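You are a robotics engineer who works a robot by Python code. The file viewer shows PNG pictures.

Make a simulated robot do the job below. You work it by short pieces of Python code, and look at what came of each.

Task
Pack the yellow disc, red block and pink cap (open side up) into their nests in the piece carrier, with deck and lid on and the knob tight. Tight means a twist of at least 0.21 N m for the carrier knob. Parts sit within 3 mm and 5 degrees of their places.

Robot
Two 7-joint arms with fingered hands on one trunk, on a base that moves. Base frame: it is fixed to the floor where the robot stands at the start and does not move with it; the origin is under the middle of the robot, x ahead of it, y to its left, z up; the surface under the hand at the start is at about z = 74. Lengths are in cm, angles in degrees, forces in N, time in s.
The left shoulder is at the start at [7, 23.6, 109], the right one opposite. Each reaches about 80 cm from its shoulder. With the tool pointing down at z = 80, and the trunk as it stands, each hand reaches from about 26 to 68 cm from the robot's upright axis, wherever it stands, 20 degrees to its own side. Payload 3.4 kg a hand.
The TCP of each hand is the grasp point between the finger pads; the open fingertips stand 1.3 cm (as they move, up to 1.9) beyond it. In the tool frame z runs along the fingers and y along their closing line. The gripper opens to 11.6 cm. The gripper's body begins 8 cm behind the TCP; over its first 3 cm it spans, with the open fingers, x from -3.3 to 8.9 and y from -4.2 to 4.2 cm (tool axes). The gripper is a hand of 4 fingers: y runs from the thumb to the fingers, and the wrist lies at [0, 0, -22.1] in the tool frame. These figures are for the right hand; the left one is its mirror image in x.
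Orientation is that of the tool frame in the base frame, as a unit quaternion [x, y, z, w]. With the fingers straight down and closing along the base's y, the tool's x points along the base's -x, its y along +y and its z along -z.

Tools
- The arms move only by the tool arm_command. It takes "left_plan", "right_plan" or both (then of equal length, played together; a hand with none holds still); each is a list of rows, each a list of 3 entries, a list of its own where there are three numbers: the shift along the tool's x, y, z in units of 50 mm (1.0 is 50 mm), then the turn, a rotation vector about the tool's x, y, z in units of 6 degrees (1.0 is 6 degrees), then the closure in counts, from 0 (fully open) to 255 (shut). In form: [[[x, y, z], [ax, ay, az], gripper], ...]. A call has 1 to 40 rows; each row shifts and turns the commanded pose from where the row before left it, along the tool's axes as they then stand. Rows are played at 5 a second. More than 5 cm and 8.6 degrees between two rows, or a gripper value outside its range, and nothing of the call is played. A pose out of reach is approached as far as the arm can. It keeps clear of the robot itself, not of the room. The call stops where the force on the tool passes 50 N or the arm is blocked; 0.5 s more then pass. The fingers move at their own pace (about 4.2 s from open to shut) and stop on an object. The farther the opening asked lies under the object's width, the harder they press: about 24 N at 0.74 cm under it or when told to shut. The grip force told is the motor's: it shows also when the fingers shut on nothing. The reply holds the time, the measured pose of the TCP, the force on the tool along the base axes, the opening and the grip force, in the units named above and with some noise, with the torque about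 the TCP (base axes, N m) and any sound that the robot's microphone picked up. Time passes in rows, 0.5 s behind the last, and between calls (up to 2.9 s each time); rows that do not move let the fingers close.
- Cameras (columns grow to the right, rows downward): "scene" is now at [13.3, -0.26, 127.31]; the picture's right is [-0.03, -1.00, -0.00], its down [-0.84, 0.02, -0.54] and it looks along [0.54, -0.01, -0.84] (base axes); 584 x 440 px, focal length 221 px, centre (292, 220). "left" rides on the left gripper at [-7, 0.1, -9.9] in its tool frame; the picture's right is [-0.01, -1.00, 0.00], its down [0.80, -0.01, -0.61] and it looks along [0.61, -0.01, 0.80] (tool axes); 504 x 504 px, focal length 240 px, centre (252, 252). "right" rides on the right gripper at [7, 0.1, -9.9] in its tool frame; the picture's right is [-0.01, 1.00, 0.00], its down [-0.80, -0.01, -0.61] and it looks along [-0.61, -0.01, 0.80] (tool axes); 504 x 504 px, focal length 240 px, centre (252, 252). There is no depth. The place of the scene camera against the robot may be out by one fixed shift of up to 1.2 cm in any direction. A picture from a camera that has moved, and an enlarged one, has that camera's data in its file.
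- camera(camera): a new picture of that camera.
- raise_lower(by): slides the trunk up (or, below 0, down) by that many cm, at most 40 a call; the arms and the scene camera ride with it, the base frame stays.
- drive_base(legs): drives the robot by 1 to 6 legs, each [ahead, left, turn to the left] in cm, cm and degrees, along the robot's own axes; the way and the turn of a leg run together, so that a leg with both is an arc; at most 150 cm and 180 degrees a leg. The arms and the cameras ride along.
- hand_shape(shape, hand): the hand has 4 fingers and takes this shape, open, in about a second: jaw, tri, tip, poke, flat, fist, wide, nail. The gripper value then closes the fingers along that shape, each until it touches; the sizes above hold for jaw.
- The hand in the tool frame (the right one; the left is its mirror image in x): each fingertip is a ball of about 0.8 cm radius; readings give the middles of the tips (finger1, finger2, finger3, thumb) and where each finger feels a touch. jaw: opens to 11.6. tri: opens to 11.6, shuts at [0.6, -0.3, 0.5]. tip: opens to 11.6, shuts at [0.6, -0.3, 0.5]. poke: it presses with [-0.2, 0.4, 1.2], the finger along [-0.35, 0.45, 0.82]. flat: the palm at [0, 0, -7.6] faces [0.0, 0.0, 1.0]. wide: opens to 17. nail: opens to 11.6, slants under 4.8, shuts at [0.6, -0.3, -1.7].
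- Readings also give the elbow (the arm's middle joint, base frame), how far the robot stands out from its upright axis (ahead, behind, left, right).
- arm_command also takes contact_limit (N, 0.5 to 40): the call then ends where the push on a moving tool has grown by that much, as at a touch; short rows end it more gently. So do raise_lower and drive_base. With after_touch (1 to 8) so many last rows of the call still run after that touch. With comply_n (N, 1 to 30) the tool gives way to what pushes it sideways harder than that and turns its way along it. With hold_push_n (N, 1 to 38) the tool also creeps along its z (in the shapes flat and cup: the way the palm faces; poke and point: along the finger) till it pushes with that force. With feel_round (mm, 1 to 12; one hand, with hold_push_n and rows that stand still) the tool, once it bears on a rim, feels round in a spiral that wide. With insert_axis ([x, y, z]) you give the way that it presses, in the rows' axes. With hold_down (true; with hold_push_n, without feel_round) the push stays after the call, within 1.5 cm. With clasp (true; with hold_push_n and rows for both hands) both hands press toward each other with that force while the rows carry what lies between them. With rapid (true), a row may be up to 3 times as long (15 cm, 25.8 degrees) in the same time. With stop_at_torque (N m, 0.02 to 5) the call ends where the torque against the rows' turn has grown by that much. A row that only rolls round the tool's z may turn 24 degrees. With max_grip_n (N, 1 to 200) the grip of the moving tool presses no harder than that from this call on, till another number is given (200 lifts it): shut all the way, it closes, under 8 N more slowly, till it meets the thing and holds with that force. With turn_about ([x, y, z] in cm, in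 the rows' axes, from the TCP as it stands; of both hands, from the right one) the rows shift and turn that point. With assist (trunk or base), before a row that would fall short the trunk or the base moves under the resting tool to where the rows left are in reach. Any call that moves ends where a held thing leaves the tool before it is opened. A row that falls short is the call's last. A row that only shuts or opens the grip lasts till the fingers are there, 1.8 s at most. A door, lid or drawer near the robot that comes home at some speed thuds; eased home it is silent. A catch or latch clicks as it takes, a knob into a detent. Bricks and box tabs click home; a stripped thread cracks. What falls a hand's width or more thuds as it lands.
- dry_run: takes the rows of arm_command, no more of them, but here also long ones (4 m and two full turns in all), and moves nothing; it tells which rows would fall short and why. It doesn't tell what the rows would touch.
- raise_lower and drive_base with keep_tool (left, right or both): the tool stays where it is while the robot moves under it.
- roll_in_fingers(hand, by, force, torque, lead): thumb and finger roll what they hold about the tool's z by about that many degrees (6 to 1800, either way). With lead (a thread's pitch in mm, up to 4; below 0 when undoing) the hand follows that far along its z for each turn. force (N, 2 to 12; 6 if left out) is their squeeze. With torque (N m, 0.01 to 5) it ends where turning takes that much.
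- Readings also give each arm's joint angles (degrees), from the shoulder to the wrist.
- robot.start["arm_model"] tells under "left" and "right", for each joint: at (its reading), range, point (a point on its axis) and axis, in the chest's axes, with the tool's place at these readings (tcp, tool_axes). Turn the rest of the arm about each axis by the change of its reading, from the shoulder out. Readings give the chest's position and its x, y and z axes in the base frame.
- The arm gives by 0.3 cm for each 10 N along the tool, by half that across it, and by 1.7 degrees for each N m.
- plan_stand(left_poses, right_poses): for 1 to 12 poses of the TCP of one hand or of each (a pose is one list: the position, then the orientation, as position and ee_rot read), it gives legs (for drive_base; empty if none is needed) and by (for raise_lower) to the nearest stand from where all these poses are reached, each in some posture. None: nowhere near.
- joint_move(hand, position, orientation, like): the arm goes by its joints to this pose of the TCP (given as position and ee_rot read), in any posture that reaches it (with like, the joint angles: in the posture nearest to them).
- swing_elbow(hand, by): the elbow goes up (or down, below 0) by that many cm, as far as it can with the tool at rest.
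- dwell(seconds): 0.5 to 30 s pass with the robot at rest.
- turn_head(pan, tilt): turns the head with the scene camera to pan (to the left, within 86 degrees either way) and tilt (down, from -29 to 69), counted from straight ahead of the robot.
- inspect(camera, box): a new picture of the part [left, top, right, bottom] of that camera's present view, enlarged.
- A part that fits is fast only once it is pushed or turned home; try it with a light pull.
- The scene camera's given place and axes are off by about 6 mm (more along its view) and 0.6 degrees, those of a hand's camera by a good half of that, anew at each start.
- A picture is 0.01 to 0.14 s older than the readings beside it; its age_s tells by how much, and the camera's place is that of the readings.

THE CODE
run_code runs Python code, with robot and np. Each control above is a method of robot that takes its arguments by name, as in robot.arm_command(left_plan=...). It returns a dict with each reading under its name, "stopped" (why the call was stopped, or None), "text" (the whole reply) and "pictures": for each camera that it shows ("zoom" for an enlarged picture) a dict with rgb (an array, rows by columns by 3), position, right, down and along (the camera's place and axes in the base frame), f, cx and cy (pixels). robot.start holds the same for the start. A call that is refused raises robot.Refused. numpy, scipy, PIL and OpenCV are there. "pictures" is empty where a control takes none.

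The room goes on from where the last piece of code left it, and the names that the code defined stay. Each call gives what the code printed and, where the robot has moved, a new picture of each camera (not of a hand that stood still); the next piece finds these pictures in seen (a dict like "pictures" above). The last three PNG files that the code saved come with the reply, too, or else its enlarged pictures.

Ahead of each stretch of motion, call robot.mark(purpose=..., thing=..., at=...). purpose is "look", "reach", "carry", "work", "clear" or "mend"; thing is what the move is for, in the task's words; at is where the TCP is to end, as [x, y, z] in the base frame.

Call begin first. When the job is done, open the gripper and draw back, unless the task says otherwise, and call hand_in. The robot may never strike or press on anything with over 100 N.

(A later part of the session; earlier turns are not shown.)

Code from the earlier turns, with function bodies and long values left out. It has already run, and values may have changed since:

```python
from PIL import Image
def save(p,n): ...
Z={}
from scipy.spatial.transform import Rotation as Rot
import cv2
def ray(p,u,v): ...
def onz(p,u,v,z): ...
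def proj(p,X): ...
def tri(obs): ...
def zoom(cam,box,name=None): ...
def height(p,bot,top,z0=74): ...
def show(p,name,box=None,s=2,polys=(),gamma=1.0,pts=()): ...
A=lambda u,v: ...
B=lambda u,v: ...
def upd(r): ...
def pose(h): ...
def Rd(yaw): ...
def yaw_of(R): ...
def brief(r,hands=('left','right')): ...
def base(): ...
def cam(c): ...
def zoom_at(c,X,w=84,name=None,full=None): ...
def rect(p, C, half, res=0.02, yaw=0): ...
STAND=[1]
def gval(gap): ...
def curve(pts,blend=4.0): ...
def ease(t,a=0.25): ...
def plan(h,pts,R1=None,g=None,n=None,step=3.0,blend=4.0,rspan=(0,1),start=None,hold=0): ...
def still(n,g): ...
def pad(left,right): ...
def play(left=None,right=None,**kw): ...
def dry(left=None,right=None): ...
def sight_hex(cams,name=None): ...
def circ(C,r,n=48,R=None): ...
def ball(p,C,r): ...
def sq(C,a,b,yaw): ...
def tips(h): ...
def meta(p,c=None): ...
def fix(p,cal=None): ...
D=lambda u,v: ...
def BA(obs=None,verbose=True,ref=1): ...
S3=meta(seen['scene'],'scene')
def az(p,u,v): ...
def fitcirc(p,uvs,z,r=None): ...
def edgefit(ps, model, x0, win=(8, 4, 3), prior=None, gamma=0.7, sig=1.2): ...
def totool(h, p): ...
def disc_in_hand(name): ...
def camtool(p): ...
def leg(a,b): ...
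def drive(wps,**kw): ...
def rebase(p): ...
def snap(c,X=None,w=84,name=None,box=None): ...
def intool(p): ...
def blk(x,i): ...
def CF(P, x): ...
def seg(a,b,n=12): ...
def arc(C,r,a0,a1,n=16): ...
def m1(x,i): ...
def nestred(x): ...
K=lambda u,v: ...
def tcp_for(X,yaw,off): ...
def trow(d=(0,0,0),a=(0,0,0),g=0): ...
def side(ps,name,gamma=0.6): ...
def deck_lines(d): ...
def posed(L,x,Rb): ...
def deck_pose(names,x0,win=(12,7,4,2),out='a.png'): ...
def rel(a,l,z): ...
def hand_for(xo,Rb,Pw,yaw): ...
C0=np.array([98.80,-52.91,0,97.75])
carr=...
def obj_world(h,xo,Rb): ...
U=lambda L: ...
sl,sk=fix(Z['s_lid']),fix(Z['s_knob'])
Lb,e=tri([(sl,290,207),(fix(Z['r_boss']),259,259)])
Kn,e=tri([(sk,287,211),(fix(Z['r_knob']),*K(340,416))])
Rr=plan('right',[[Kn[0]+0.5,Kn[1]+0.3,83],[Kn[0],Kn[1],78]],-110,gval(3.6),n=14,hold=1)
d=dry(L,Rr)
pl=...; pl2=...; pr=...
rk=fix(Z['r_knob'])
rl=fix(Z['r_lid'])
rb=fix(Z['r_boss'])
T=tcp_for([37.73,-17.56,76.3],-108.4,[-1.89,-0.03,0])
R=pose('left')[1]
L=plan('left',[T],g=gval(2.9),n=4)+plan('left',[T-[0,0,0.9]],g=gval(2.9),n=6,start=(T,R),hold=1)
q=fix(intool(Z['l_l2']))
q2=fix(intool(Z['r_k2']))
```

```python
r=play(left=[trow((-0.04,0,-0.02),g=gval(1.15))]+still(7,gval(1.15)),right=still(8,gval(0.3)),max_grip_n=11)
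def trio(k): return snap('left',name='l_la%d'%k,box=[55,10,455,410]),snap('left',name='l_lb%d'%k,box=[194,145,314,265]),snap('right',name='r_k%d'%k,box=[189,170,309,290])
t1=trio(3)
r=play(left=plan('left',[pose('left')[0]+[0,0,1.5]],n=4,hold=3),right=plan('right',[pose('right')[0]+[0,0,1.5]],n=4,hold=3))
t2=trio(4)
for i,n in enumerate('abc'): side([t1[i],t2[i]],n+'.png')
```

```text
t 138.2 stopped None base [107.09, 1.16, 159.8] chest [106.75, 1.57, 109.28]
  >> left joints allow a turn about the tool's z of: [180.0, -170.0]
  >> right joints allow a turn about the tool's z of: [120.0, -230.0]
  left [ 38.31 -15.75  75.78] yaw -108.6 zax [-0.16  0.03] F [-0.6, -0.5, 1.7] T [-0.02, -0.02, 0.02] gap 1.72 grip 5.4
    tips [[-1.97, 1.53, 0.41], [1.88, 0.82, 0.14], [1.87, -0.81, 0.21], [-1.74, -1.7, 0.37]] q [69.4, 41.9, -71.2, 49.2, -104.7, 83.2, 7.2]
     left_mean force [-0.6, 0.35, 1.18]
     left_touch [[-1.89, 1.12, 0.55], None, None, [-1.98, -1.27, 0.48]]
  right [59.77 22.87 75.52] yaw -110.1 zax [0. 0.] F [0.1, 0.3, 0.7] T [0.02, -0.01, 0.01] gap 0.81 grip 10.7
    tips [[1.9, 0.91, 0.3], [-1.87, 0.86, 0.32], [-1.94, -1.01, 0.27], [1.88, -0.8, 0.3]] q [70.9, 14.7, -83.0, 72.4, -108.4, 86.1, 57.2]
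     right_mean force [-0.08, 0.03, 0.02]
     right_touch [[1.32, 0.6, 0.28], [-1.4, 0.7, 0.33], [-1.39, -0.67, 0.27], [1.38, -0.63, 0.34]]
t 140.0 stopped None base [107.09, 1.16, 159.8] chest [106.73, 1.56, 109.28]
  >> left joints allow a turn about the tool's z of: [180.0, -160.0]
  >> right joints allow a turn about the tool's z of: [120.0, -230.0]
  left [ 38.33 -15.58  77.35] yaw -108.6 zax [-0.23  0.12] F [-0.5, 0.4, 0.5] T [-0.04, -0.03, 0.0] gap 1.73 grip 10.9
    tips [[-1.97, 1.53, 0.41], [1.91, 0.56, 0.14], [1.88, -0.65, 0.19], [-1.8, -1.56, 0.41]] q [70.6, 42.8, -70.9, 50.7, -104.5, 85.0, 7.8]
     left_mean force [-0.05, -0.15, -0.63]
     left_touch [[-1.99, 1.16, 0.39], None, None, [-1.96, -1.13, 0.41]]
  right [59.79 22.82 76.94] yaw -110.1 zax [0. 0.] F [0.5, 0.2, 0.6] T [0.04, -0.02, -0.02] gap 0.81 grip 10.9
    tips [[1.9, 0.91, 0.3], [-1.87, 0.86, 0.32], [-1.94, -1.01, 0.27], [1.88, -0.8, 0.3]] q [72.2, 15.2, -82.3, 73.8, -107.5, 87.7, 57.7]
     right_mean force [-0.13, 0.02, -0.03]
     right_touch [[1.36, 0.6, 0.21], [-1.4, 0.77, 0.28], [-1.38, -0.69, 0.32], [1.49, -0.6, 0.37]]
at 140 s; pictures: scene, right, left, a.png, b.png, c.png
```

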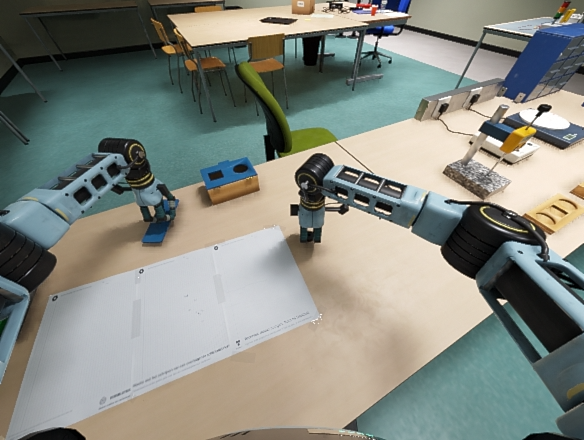

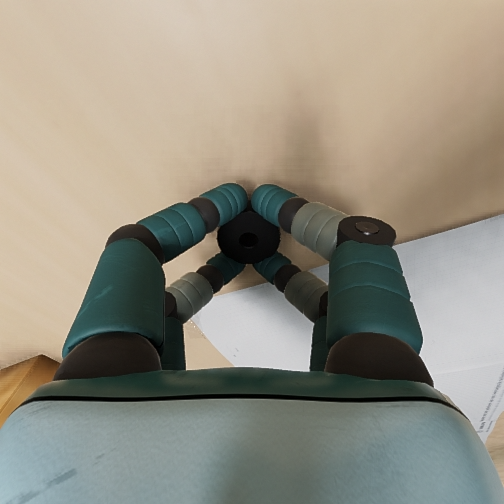

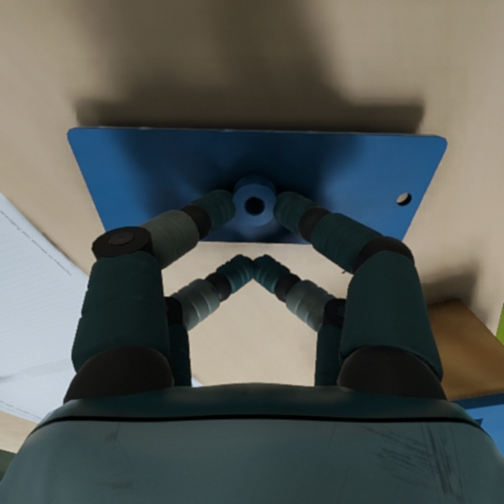

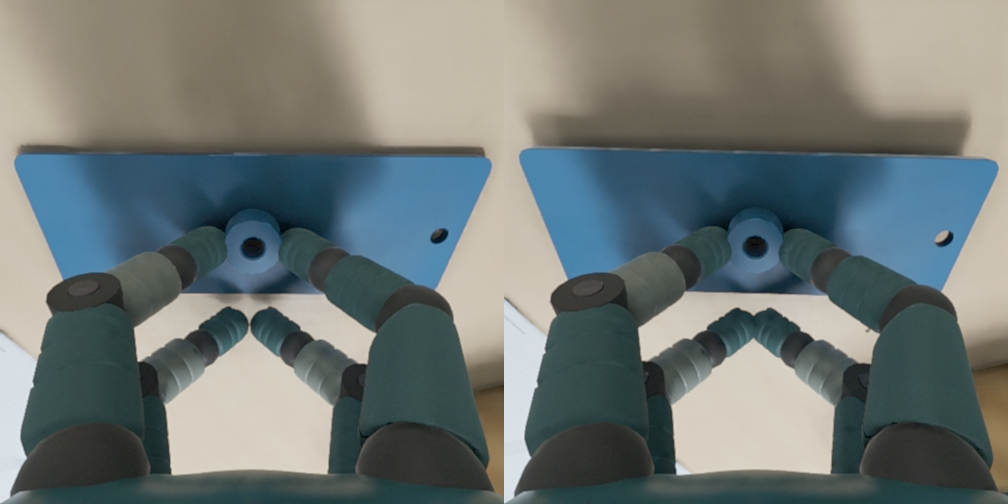

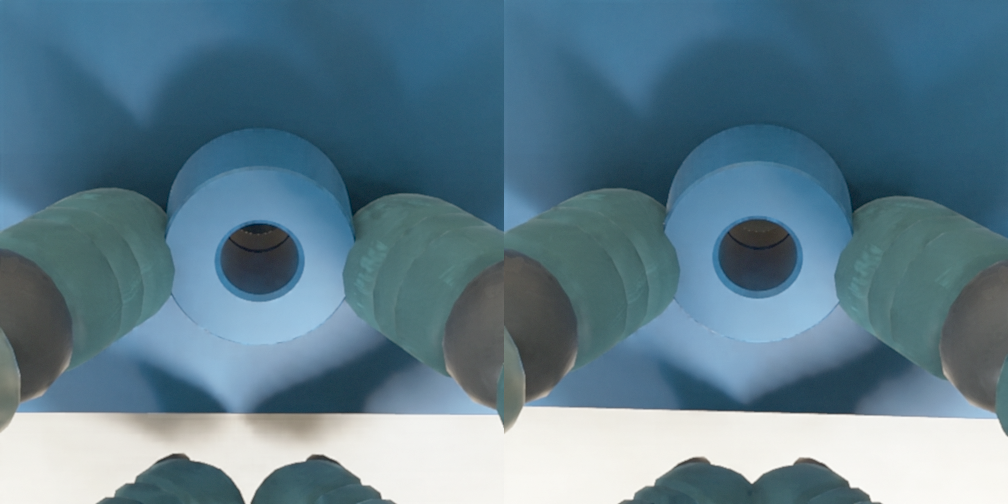

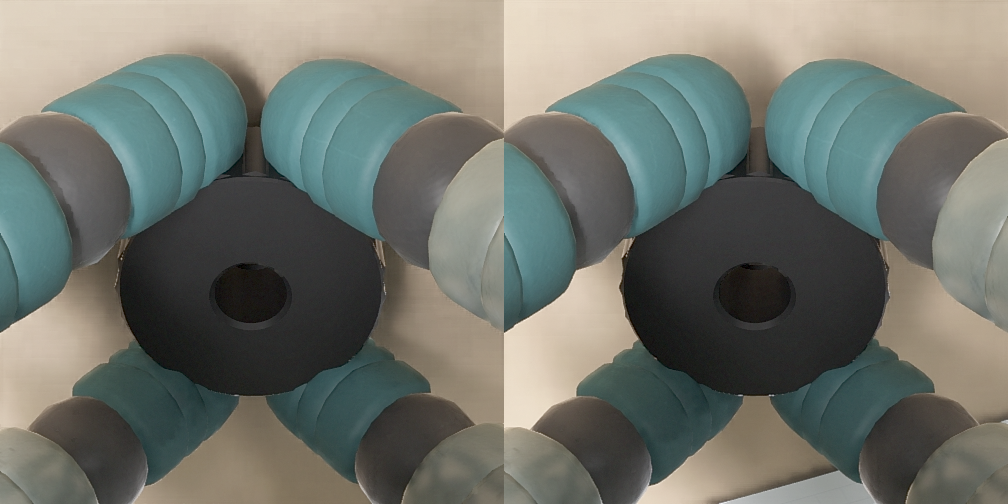

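```python
Rl=Rot.from_matrix(np.array([[0,-1,0],[-1,0,0],[0,0,-1]]).T)
def lid_lines():
    w=2.9;l=8.47
    return [seg([-7.5,w,-0.02],[7.5,w,-0.02],30),seg([-l,-1.2,0],[-l,2.2,0],12),seg([l,-1.2,0],[l,2.2,0],12),
            seg([-2.6,-w,0],[2.6,-w,0],20),arc([0,0,1.12],0.44,0,360,24),arc([0,0,1.17],1.07,35,145,12),arc([7.63,0,0],0.36,-130,40,8)]
def lid_pose(names,x0,win=(12,7,4,2),out='a.png'):
    qs=[fix(intool(Z[n])) for n in names]
    x,e=edgefit(qs[:1],lambda x,i:posed(lid_lines(),x,Rl),x0,win=win,gamma=0.5,sig=0.8)
    x,e=edgefit(qs,lambda x,i:posed(lid_lines(),x,Rl),x,win=(5,3),gamma=0.5,sig=0.8)
    print('lid in tool',x,e)
    if out: show(qs[0],out,s=2,gamma=0.5,polys=posed(lid_lines(),x,Rl))
    return x
xL=lid_pose(['l_la3','l_lb3'],[-2,0,1.35,0,0,0],out=None);xL=lid_pose(['l_la4','l_lb4'],xL,out=None)
T,RT=hand_for(xL,Rl,rel(52,22,76.8),70.0);print(T,yaw_of(RT))
robot.mark(purpose='carry',thing='lid and knob',at=[100.8,-52.7,82])
L=plan('left',[T],RT,n=13);Rr=plan('right',[pose('right')[0]+[1,1,6],rel(42,-18.5,87.5)],n=13)
d=dry(L,Rr)
if 'every row' in d['text']:
    r=play(L,Rr); t3=trio(5)
    xL=lid_pose(['l_la5','l_lb5'],xL)
    side([t2[1],t3[1]],'b.png');side([t2[2],t3[2]],'c.png')
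```

```text
lid in tool [-2.   -0.08  1.44  0.03  0.29 -0.45] 0.3780231890202096
lid in tool [-2.18  0.03  1.36  1.86  3.18  0.27] 0.5023775930242371
[52.84 -2.22 78.03] 160.21748522417968
dry: every row is in reach
left fingertips at the last pose, as now bent (base frame): [[50.5, -3.1, 77.7], [54.5, -3.5, 77.8], [54.9, -2.4, 77.8], [51.7, -0.2, 77.6]]
right fingertips at the last pose, as now bent (base frame): [[75.6, 34.5, 87.2], [74.3, 31.0, 87.2], [72.5, 31.6, 87.2], [74.0, 35.1, 87.2]]
Traceback (most recent call last):
  File "code67", line 19, in <module>
    r=play(L,Rr); t3=trio(5)
  File "code13", line 41, in play
    r=robot.arm_command(**pad(left,right),**kw)
Refused: row 4 steps farther than a row can; nothing moved
at 140 s; pictures: scene
```

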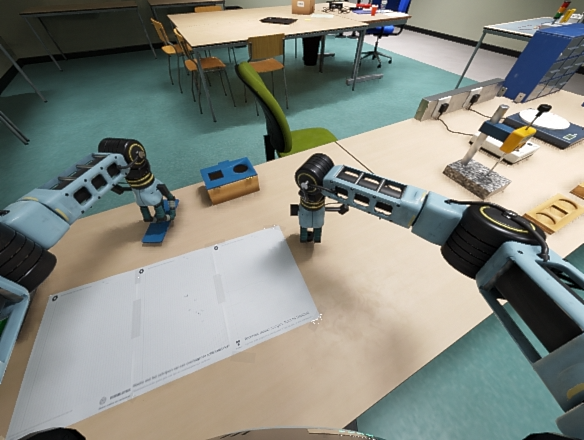

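```python
x3_=lid_pose(['l_la3','l_lb3'],[-2,0,1.35,0,0,0],out='a.png');xL=lid_pose(['l_la4','l_lb4'],xL,out='b.png')
q=fix(intool(Z['l_lb4']));show(q,'c.png',s=2,gamma=0.5,polys=posed(lid_lines()+[arc([0,0,0],1.09,30,150)],xL,Rl))
```

```text
lid in tool [-2.   -0.08  1.44  0.03  0.29 -0.45] 0.3780231890202096
lid in tool [-2.18  0.03  1.36  1.88  3.22  0.26] 0.5267737929810999
at 140 s; pictures: a.png, b.png, c.png
```

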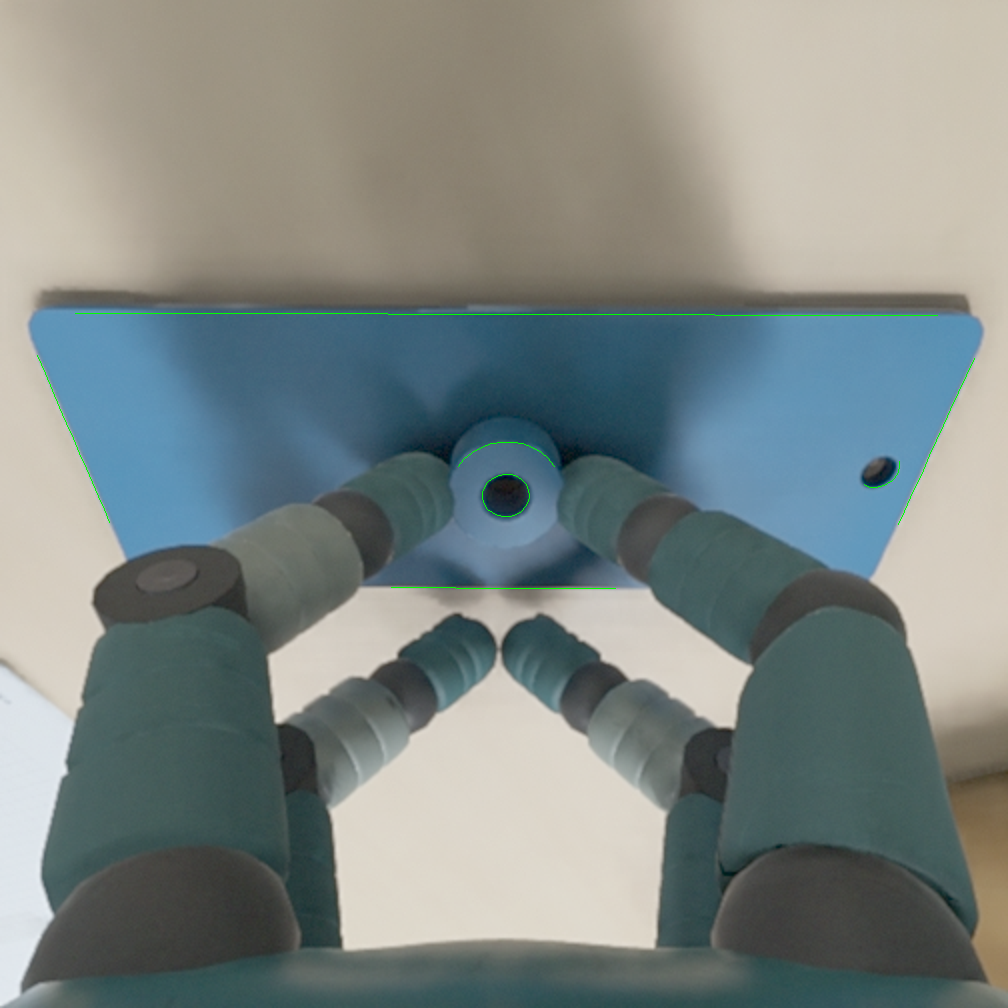

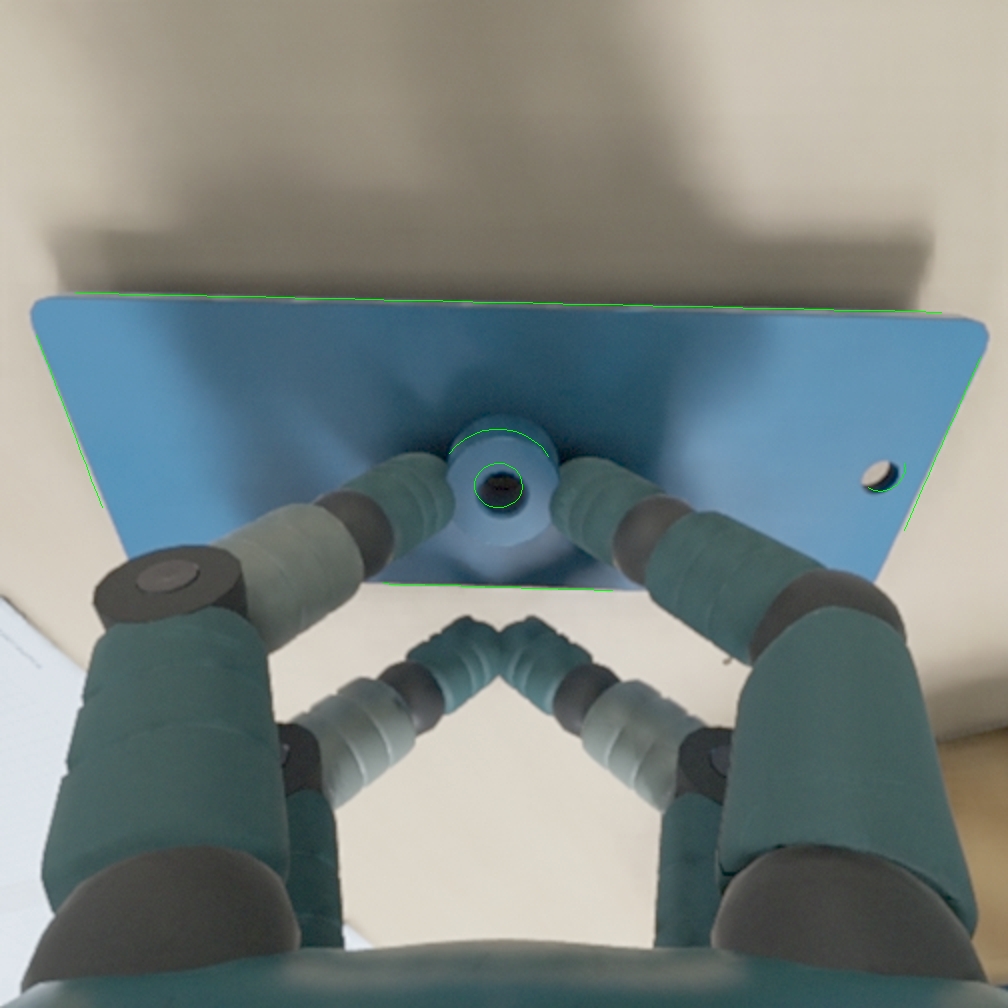

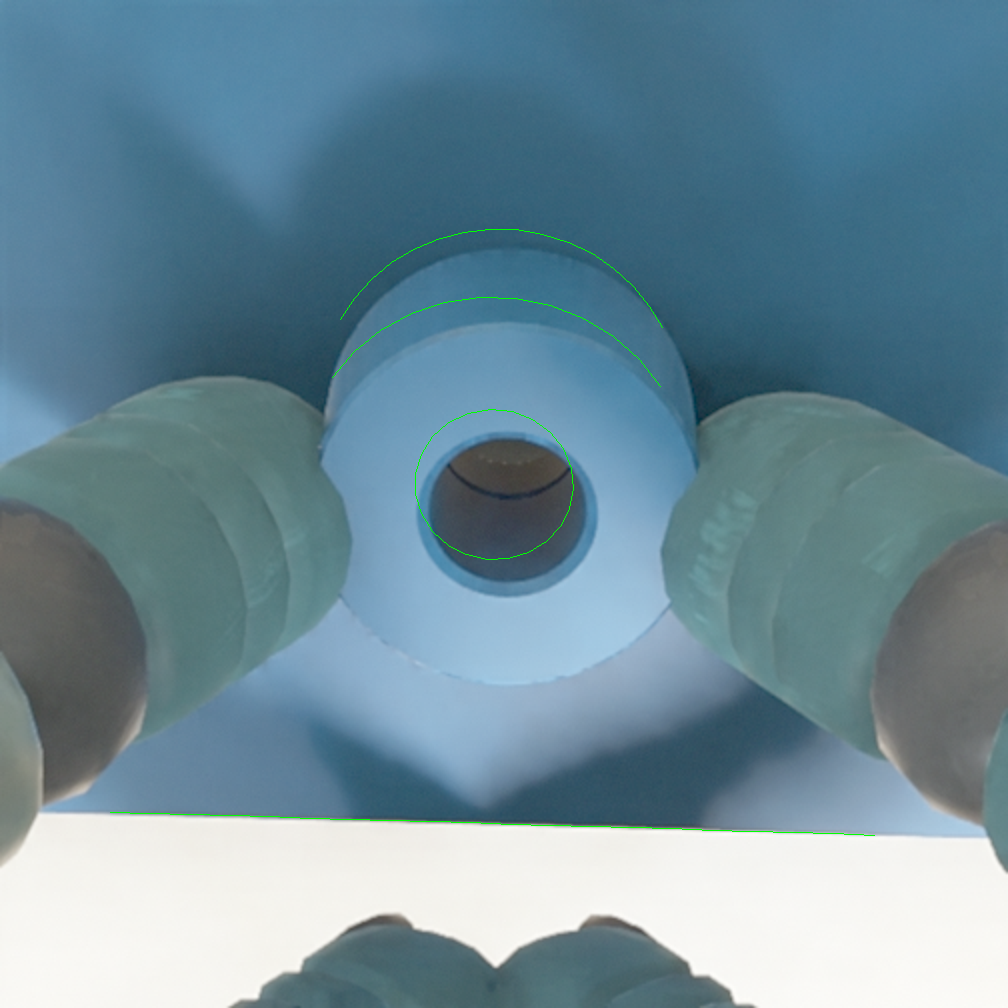

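```python
def lid_lines(i=0):
    w=2.9;l=8.47
    A=[seg([-l,-1.6,0],[-l,2.2,0],20),seg([l,-1.6,0],[l,2.2,0],20),seg([-2.6,-w,0],[2.6,-w,0],20),arc([7.6,0,0],0.36,-130,40,10)]
    B=[seg([-2.6,-w,0],[2.6,-w,0],20),arc([0,0,1.17],0.5,0,360,30),arc([0,0,1.17],1.06,35,145,12),arc([0,0,0],1.09,35,145,12)]
    return A if i==0 else B
def lid_pose(names,x0,win=(5,4,3,2),out='a.png'):
    qs=[fix(intool(Z[n])) for n in names]
    x,e=edgefit(qs,lambda x,i:posed(lid_lines(i),x,Rl),x0,win=win,gamma=0.5,sig=0.8)
    print('lid in tool',x,e)
    if out:
        for i in(0,1): show(qs[i],'t%d.jpg'%i,s=1.6,gamma=0.5,polys=posed(lid_lines(i)+[seg([-7.5,2.9,0],[7.5,2.9,0])],x,Rl))
        Image.fromarray(np.hstack([np.array(Image.open('t%d.jpg'%i)) for i in(0,1)])).save(out)
    return x
x3_=lid_pose(['l_la3','l_lb3'],x3_,out=None);xL=lid_pose(['l_la4','l_lb4'],x3_+[-0.04,0.02,0,1,0,0.8],out=None)
T,RT=hand_for(xL,Rl,rel(52,22,76.8),70.0);print(T,yaw_of(RT))
L=plan('left',[T],RT,n=18);Rr=plan('right',[pose('right')[0]+[1,1,6],rel(42,-18.5,87.5)],n=16)
if abs(xL[3])<3 and abs(xL[4])<3:
    r=play(L,Rr); t3=trio(5)
    xL=lid_pose(['l_la5','l_lb5'],xL)
    side([t2[1],t3[1]],'b.png');side([t2[2],t3[2]],'c.png')
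```

```text
lid in tool [-2.   -0.08  1.45  0.03  0.4  -0.41] 0.26527363791104763
lid in tool [-2.05 -0.04  1.42  1.32  0.7   0.28] 0.2877649341571946
[52.64 -2.23 78.19] 160.2767934516564
t 144.9 stopped None base [107.09, 1.16, 159.8] chest [106.88, 1.56, 109.44]
  >> left joints allow a turn about the tool's z of: [130.0, -220.0]
  >> right joints allow a turn about the tool's z of: [110.0, -230.0]
  left [52.63 -2.38 78.21] yaw 160.2 zax [-1.12 -1.08] F [-0.4, 0.3, 0.0] T [-0.01, -0.02, -0.01] gap 1.72 grip 11.4
    tips [[-1.97, 1.53, 0.41], [1.91, 0.56, 0.14], [1.88, -0.65, 0.19], [-1.8, -1.56, 0.41]] q [68.6, 47.4, -77.5, 95.2, -106.0, 88.3, -43.2]
     left_touch [[-2.01, 1.07, 0.34], None, None, [-1.87, -1.03, 0.4]]
  right [74.18 33.06 87.47] yaw -110.1 zax [-0.09 -0.07] F [-0.6, -0.4, -0.4] T [0.0, 0.0, -0.01] gap 0.8 grip 10.7
    tips [[1.9, 0.91, 0.3], [-1.87, 0.86, 0.32], [-1.94, -1.01, 0.27], [1.88, -0.8, 0.3]] q [74.9, 52.7, -72.3, 117.6, -95.7, 98.9, 63.0]
     right_touch [[1.39, 0.61, 0.34], [-1.43, 0.76, 0.4], [-1.4, -0.67, 0.34], [1.48, -0.66, 0.28]]
lid in tool [-2.05 -0.05  1.43  1.44  0.88  0.42] 0.24816182784867002
at 145 s; pictures: scene, right, left, a.png, b.png, c.png
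```

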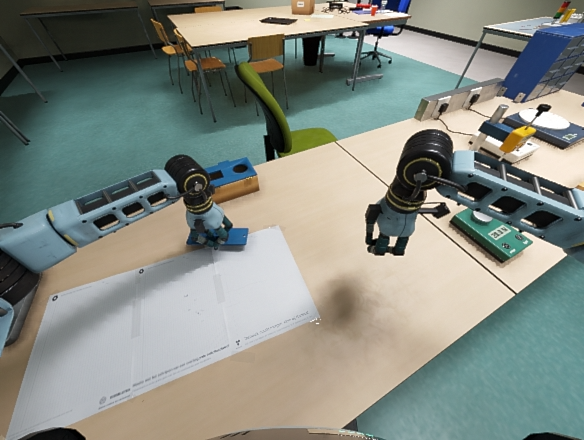

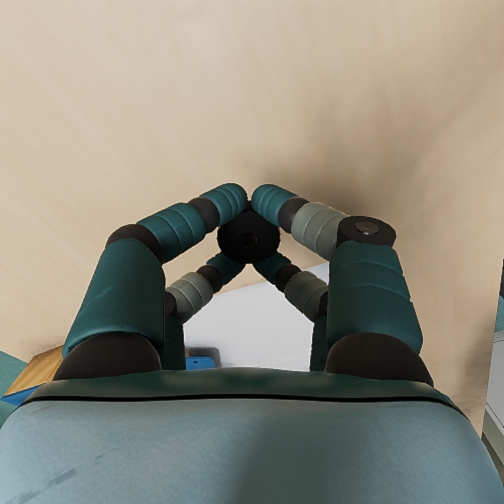

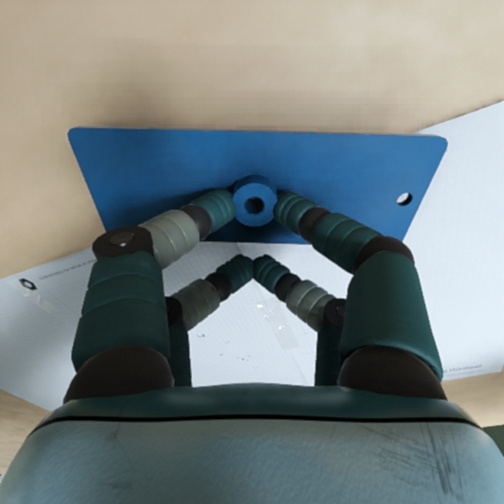

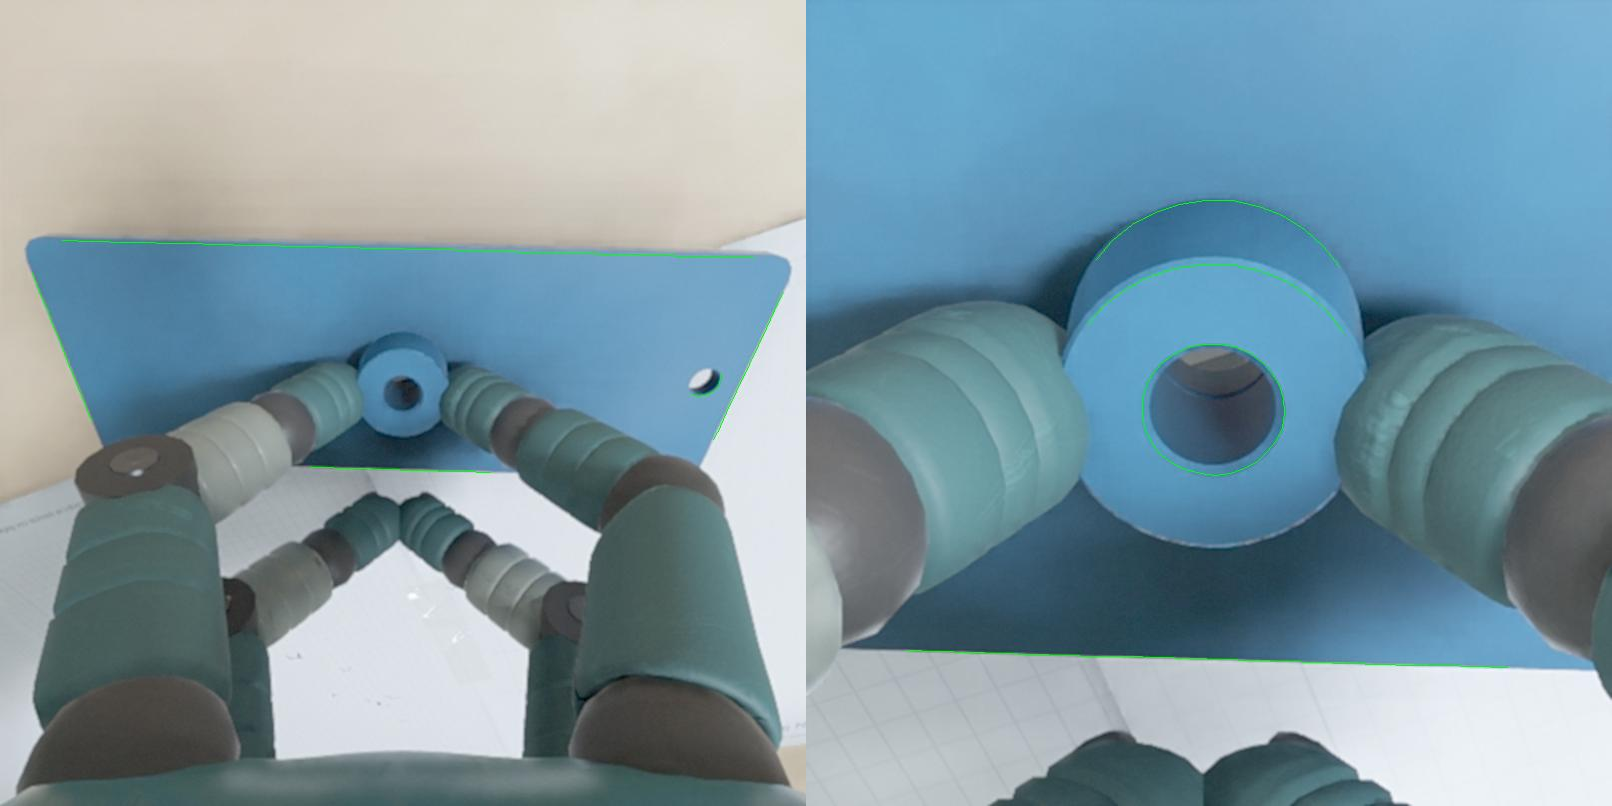

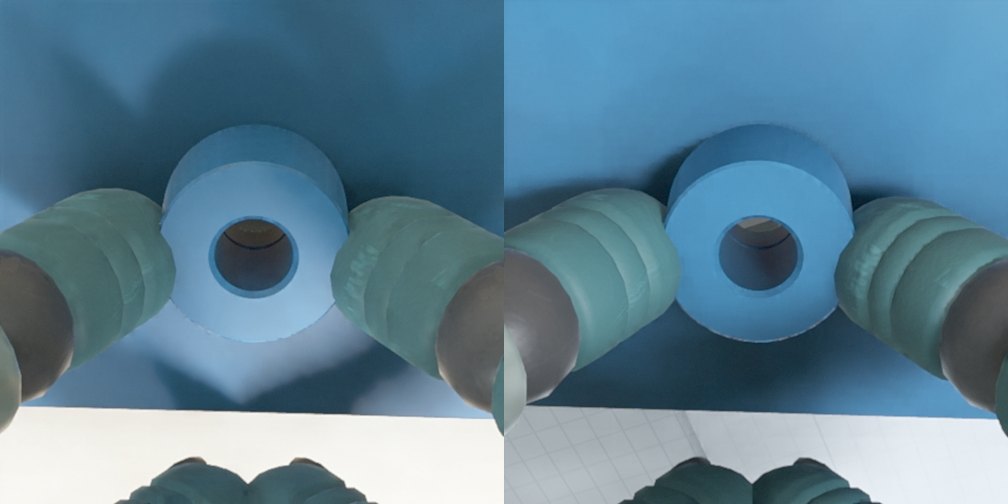

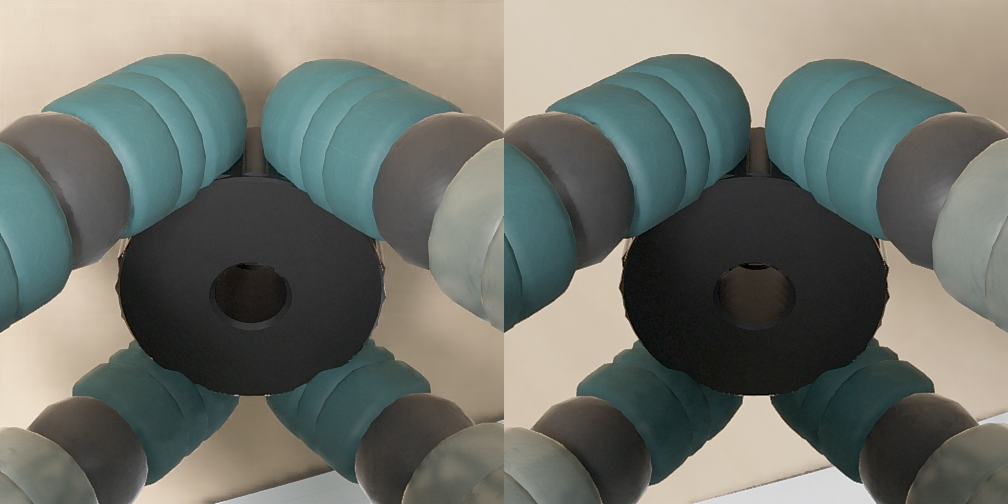

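```python
tray=np.array([onz(fix(S3),*uv,75)[:2] for uv in [(346,236),(429,236),(457,304),(355,303)]],dtype='float32');print(tray)
carp=CF(sq([0,0,0],17.2,7.5,0),C0)[:4,:2].astype('float32')
goal=[141.0,-47.5,187.5];b=base();lg=leg(b,goal);mt=mc=99;pos=b.copy()
for i in range(200):
    a=np.radians(pos[2]+lg[2]/400);pos+=np.array([np.cos(a)*lg[0]-np.sin(a)*lg[1],np.sin(a)*lg[0]+np.cos(a)*lg[1],lg[2]])/200
    for ax in(46,55):
        for ay in(13,18,22,26,31):
            w=pos[:2]+Rot.from_euler('z',pos[2],degrees=True).apply([ax,ay,0])[:2]
            mt=min(mt,-cv2.pointPolygonTest(tray,tuple(w),True));mc=min(mc,-cv2.pointPolygonTest(carp,tuple(w),True))
print(pos,mt,mc)
if mt>3 and mc>3:
    r=drive([goal]);STAND[0]=6
    ps_=fix(snap('scene',[98.8,-53,78],84,'s_c3'));pr=fix(snap('right',[98.8,-53,81],84,'r_c5'))
    for p,n in((ps_,'a'),(pr,'b')): show(p,n+'.png',s=1.5,gamma=0.6,polys=carr(C0)[0],pts=carr(C0)[1])
```

```text
[[ 63.94 -48.15]
 [ 64.02 -72.7 ]
 [ 44.09 -71.57]
 [ 44.21 -47.33]]
[141.  -47.5 187.5] -1.1757065486665639 2.29094191122504
at 145 s; pictures: none, as the robot has not moved
```

```python
r=play(plan('left',[rel(45,20,87.2)],n=8))
if r['stopped'] is None:
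    r=drive([goal]);STAND[0]=6
    ps_=fix(snap('scene',[98.8,-53,78],84,'s_c3'));pr=fix(snap('right',[98.8,-53,81],84,'r_c5'))
    t4=trio(6);xL=lid_pose(['l_la6','l_lb6'],xL,out=None)
    for p,n in((ps_,'a'),(pr,'b')): show(p,n+'.png',s=1.5,gamma=0.6,polys=carr(C0)[0],pts=carr(C0)[1])
```

```text
t 146.8 stopped None base [107.09, 1.16, 159.8] chest [106.9, 1.56, 109.44]
  >> left joints allow a turn about the tool's z of: [140.0, -210.0]
  left [57.84 -2.07 87.2 ] yaw 160.4 zax [-1.01 -1.11] F [-0.2, -0.5, -0.5] T [-0.04, -0.02, -0.01] gap 1.72 grip 11.4
    tips [[-1.97, 1.53, 0.41], [1.91, 0.56, 0.14], [1.88, -0.65, 0.19], [-1.8, -1.56, 0.41]] q [74.8, 51.5, -72.0, 110.5, -98.2, 99.6, -32.9]
     left_touch [[-2.03, 1.09, 0.44], None, None, [-2.07, -1.09, 0.38]]
legs [[-39.5, 45.0, 27.7]]
t 150.8 stopped None base [141.27, -47.29, -172.4] chest [140.73, -47.35, 109.34]
  left [ 98.93 -73.2   87.13] yaw -172.2 zax [-0.36 -1.4 ] F [0.4, -0.8, -1.2] T [0.0, 0.01, -0.06] gap 1.64 grip 11.2
    tips [[-1.97, 1.57, 0.42], [1.91, 0.56, 0.14], [1.88, -0.65, 0.19], [-1.83, -1.67, 0.39]] q [74.9, 51.4, -72.1, 110.3, -98.2, 99.6, -32.9]
     left_touch [[-1.98, 0.95, 0.31], None, None, [-1.95, -1.11, 0.39]]
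  right [ 97.13 -34.68  87.66] yaw -82.5 zax [-0.08 -0.09] F [0.3, -0.7, 0.0] T [0.01, 0.02, 0.01] gap 0.8 grip 10.7
    tips [[1.9, 0.91, 0.3], [-1.87, 0.86, 0.32], [-1.94, -1.01, 0.27], [1.88, -0.8, 0.3]] q [74.9, 52.7, -72.3, 117.4, -95.7, 98.9, 62.8]
     right_touch [[1.37, 0.58, 0.34], [-1.38, 0.72, 0.35], [-1.41, -0.66, 0.19], [1.54, -0.61, 0.31]]
lid in tool [-2.08 -0.08  1.43  0.39  1.51  0.18] 0.25876914142454427
at 151 s; pictures: scene, right, left, r_k6.png, a.png, b.png
```

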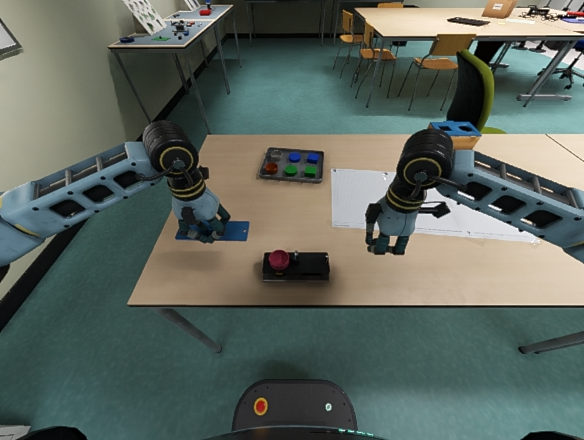

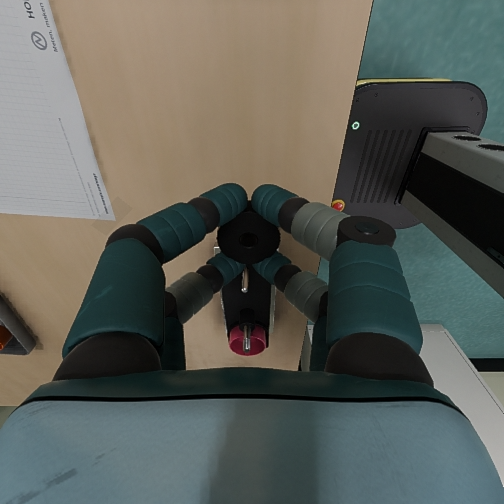

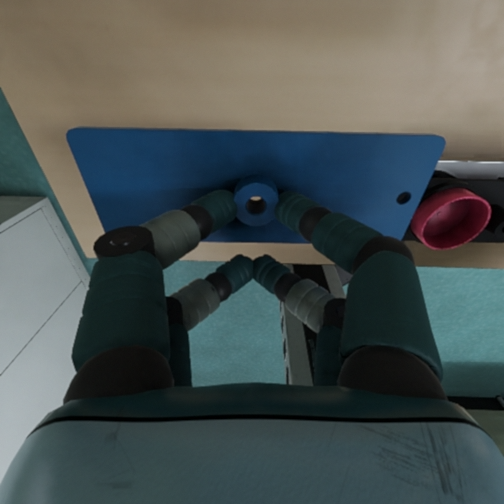

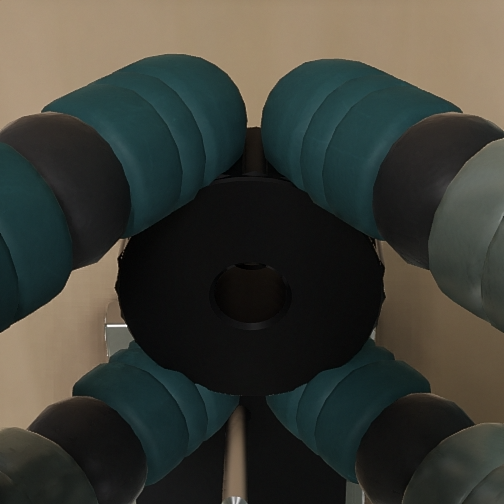

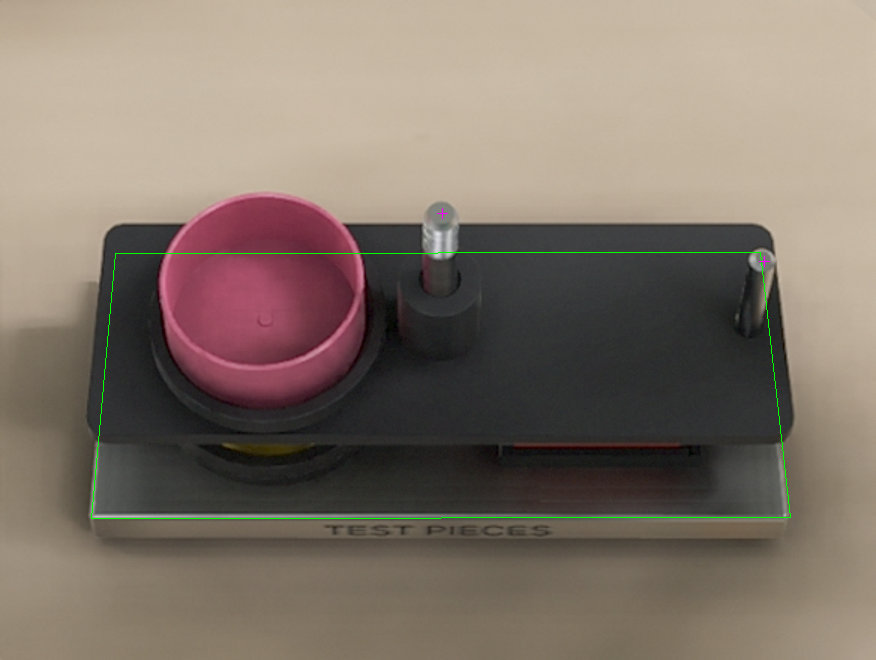

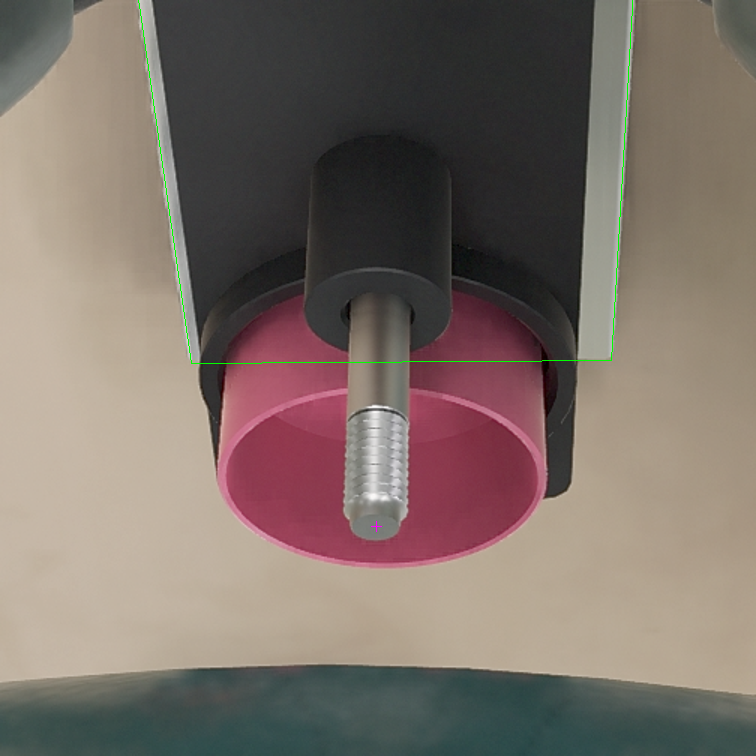

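```python
C0=np.array([98.80,-52.92,0,97.7])
T,RT=hand_for(xL,Rl,[C0[0],C0[1],84.2],C0[3])
robot.mark(purpose='carry',thing='lid',at=(T-[0,0,3.7]).tolist())
L=plan('left',[T+[0,-1,1.6],T],RT,n=13,blend=3,hold=2)
d=dry(L)
if 'every row' in d['text']:
    r=play(L)
    t5=trio(7);xL=lid_pose(['l_la7','l_lb7'],xL,out=None);Pd,Ro=obj_world('left',xL,Rl);print(Pd,Ro.as_euler('xyz',degrees=True))
    pl=fix(snap('left',name='l_e1',box=[120,40,390,310]));ps_=fix(snap('scene',[98.8,-53,80],100,'s_c3'));pr=fix(snap('right',[98.5,-53,81],120,'r_c5'))
    lidw=[Pd+Ro.apply(sq([0,0,0],16.94,5.8,0)),Pd+Ro.apply(circ([7.62,0,0],0.36))]
    for p,n in((pl,'a'),(ps_,'b'),(pr,'c')): show(p,n+'.png',s=1.8,gamma=0.6,polys=carr(C0)[0]+lidw,pts=carr(C0)[1])
```

```text
dry: every row is in reach
left fingertips at the last pose, as now bent (base frame): [[99.3, -54.5, 85.2], [102.9, -53.1, 85.4], [102.7, -51.9, 85.4], [98.9, -51.3, 85.2]]
t 153.8 stopped None base [141.27, -47.29, -172.4] chest [140.57, -47.33, 109.2]
  >> left joints allow a turn about the tool's z of: [160.0, -180.0]
  left [100.95 -52.61  85.67] yaw -172.0 zax [-1.68 -0.69] F [-0.9, -0.7, -1.3] T [0.02, 0.01, 0.01] gap 1.64 grip 11.0
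    tips [[-1.97, 1.57, 0.42], [1.91, 0.56, 0.14], [1.88, -0.65, 0.19], [-1.83, -1.67, 0.39]] q [75.8, 17.9, -78.5, 103.6, -103.6, 100.1, -6.6]
     left_mean force [0.09, 0.42, -0.8]
     left_touch [[-2.01, 0.94, 0.39], None, None, [-2.05, -1.26, 0.42]]
lid in tool [-2.07 -0.09  1.45 -0.12  1.62  0.4 ] 0.2524298324720703
[ 98.84 -52.85  84.29] [ 0.09  0.67 97.61]
at 154 s; pictures: scene, left, a.png, b.png, c.png
```

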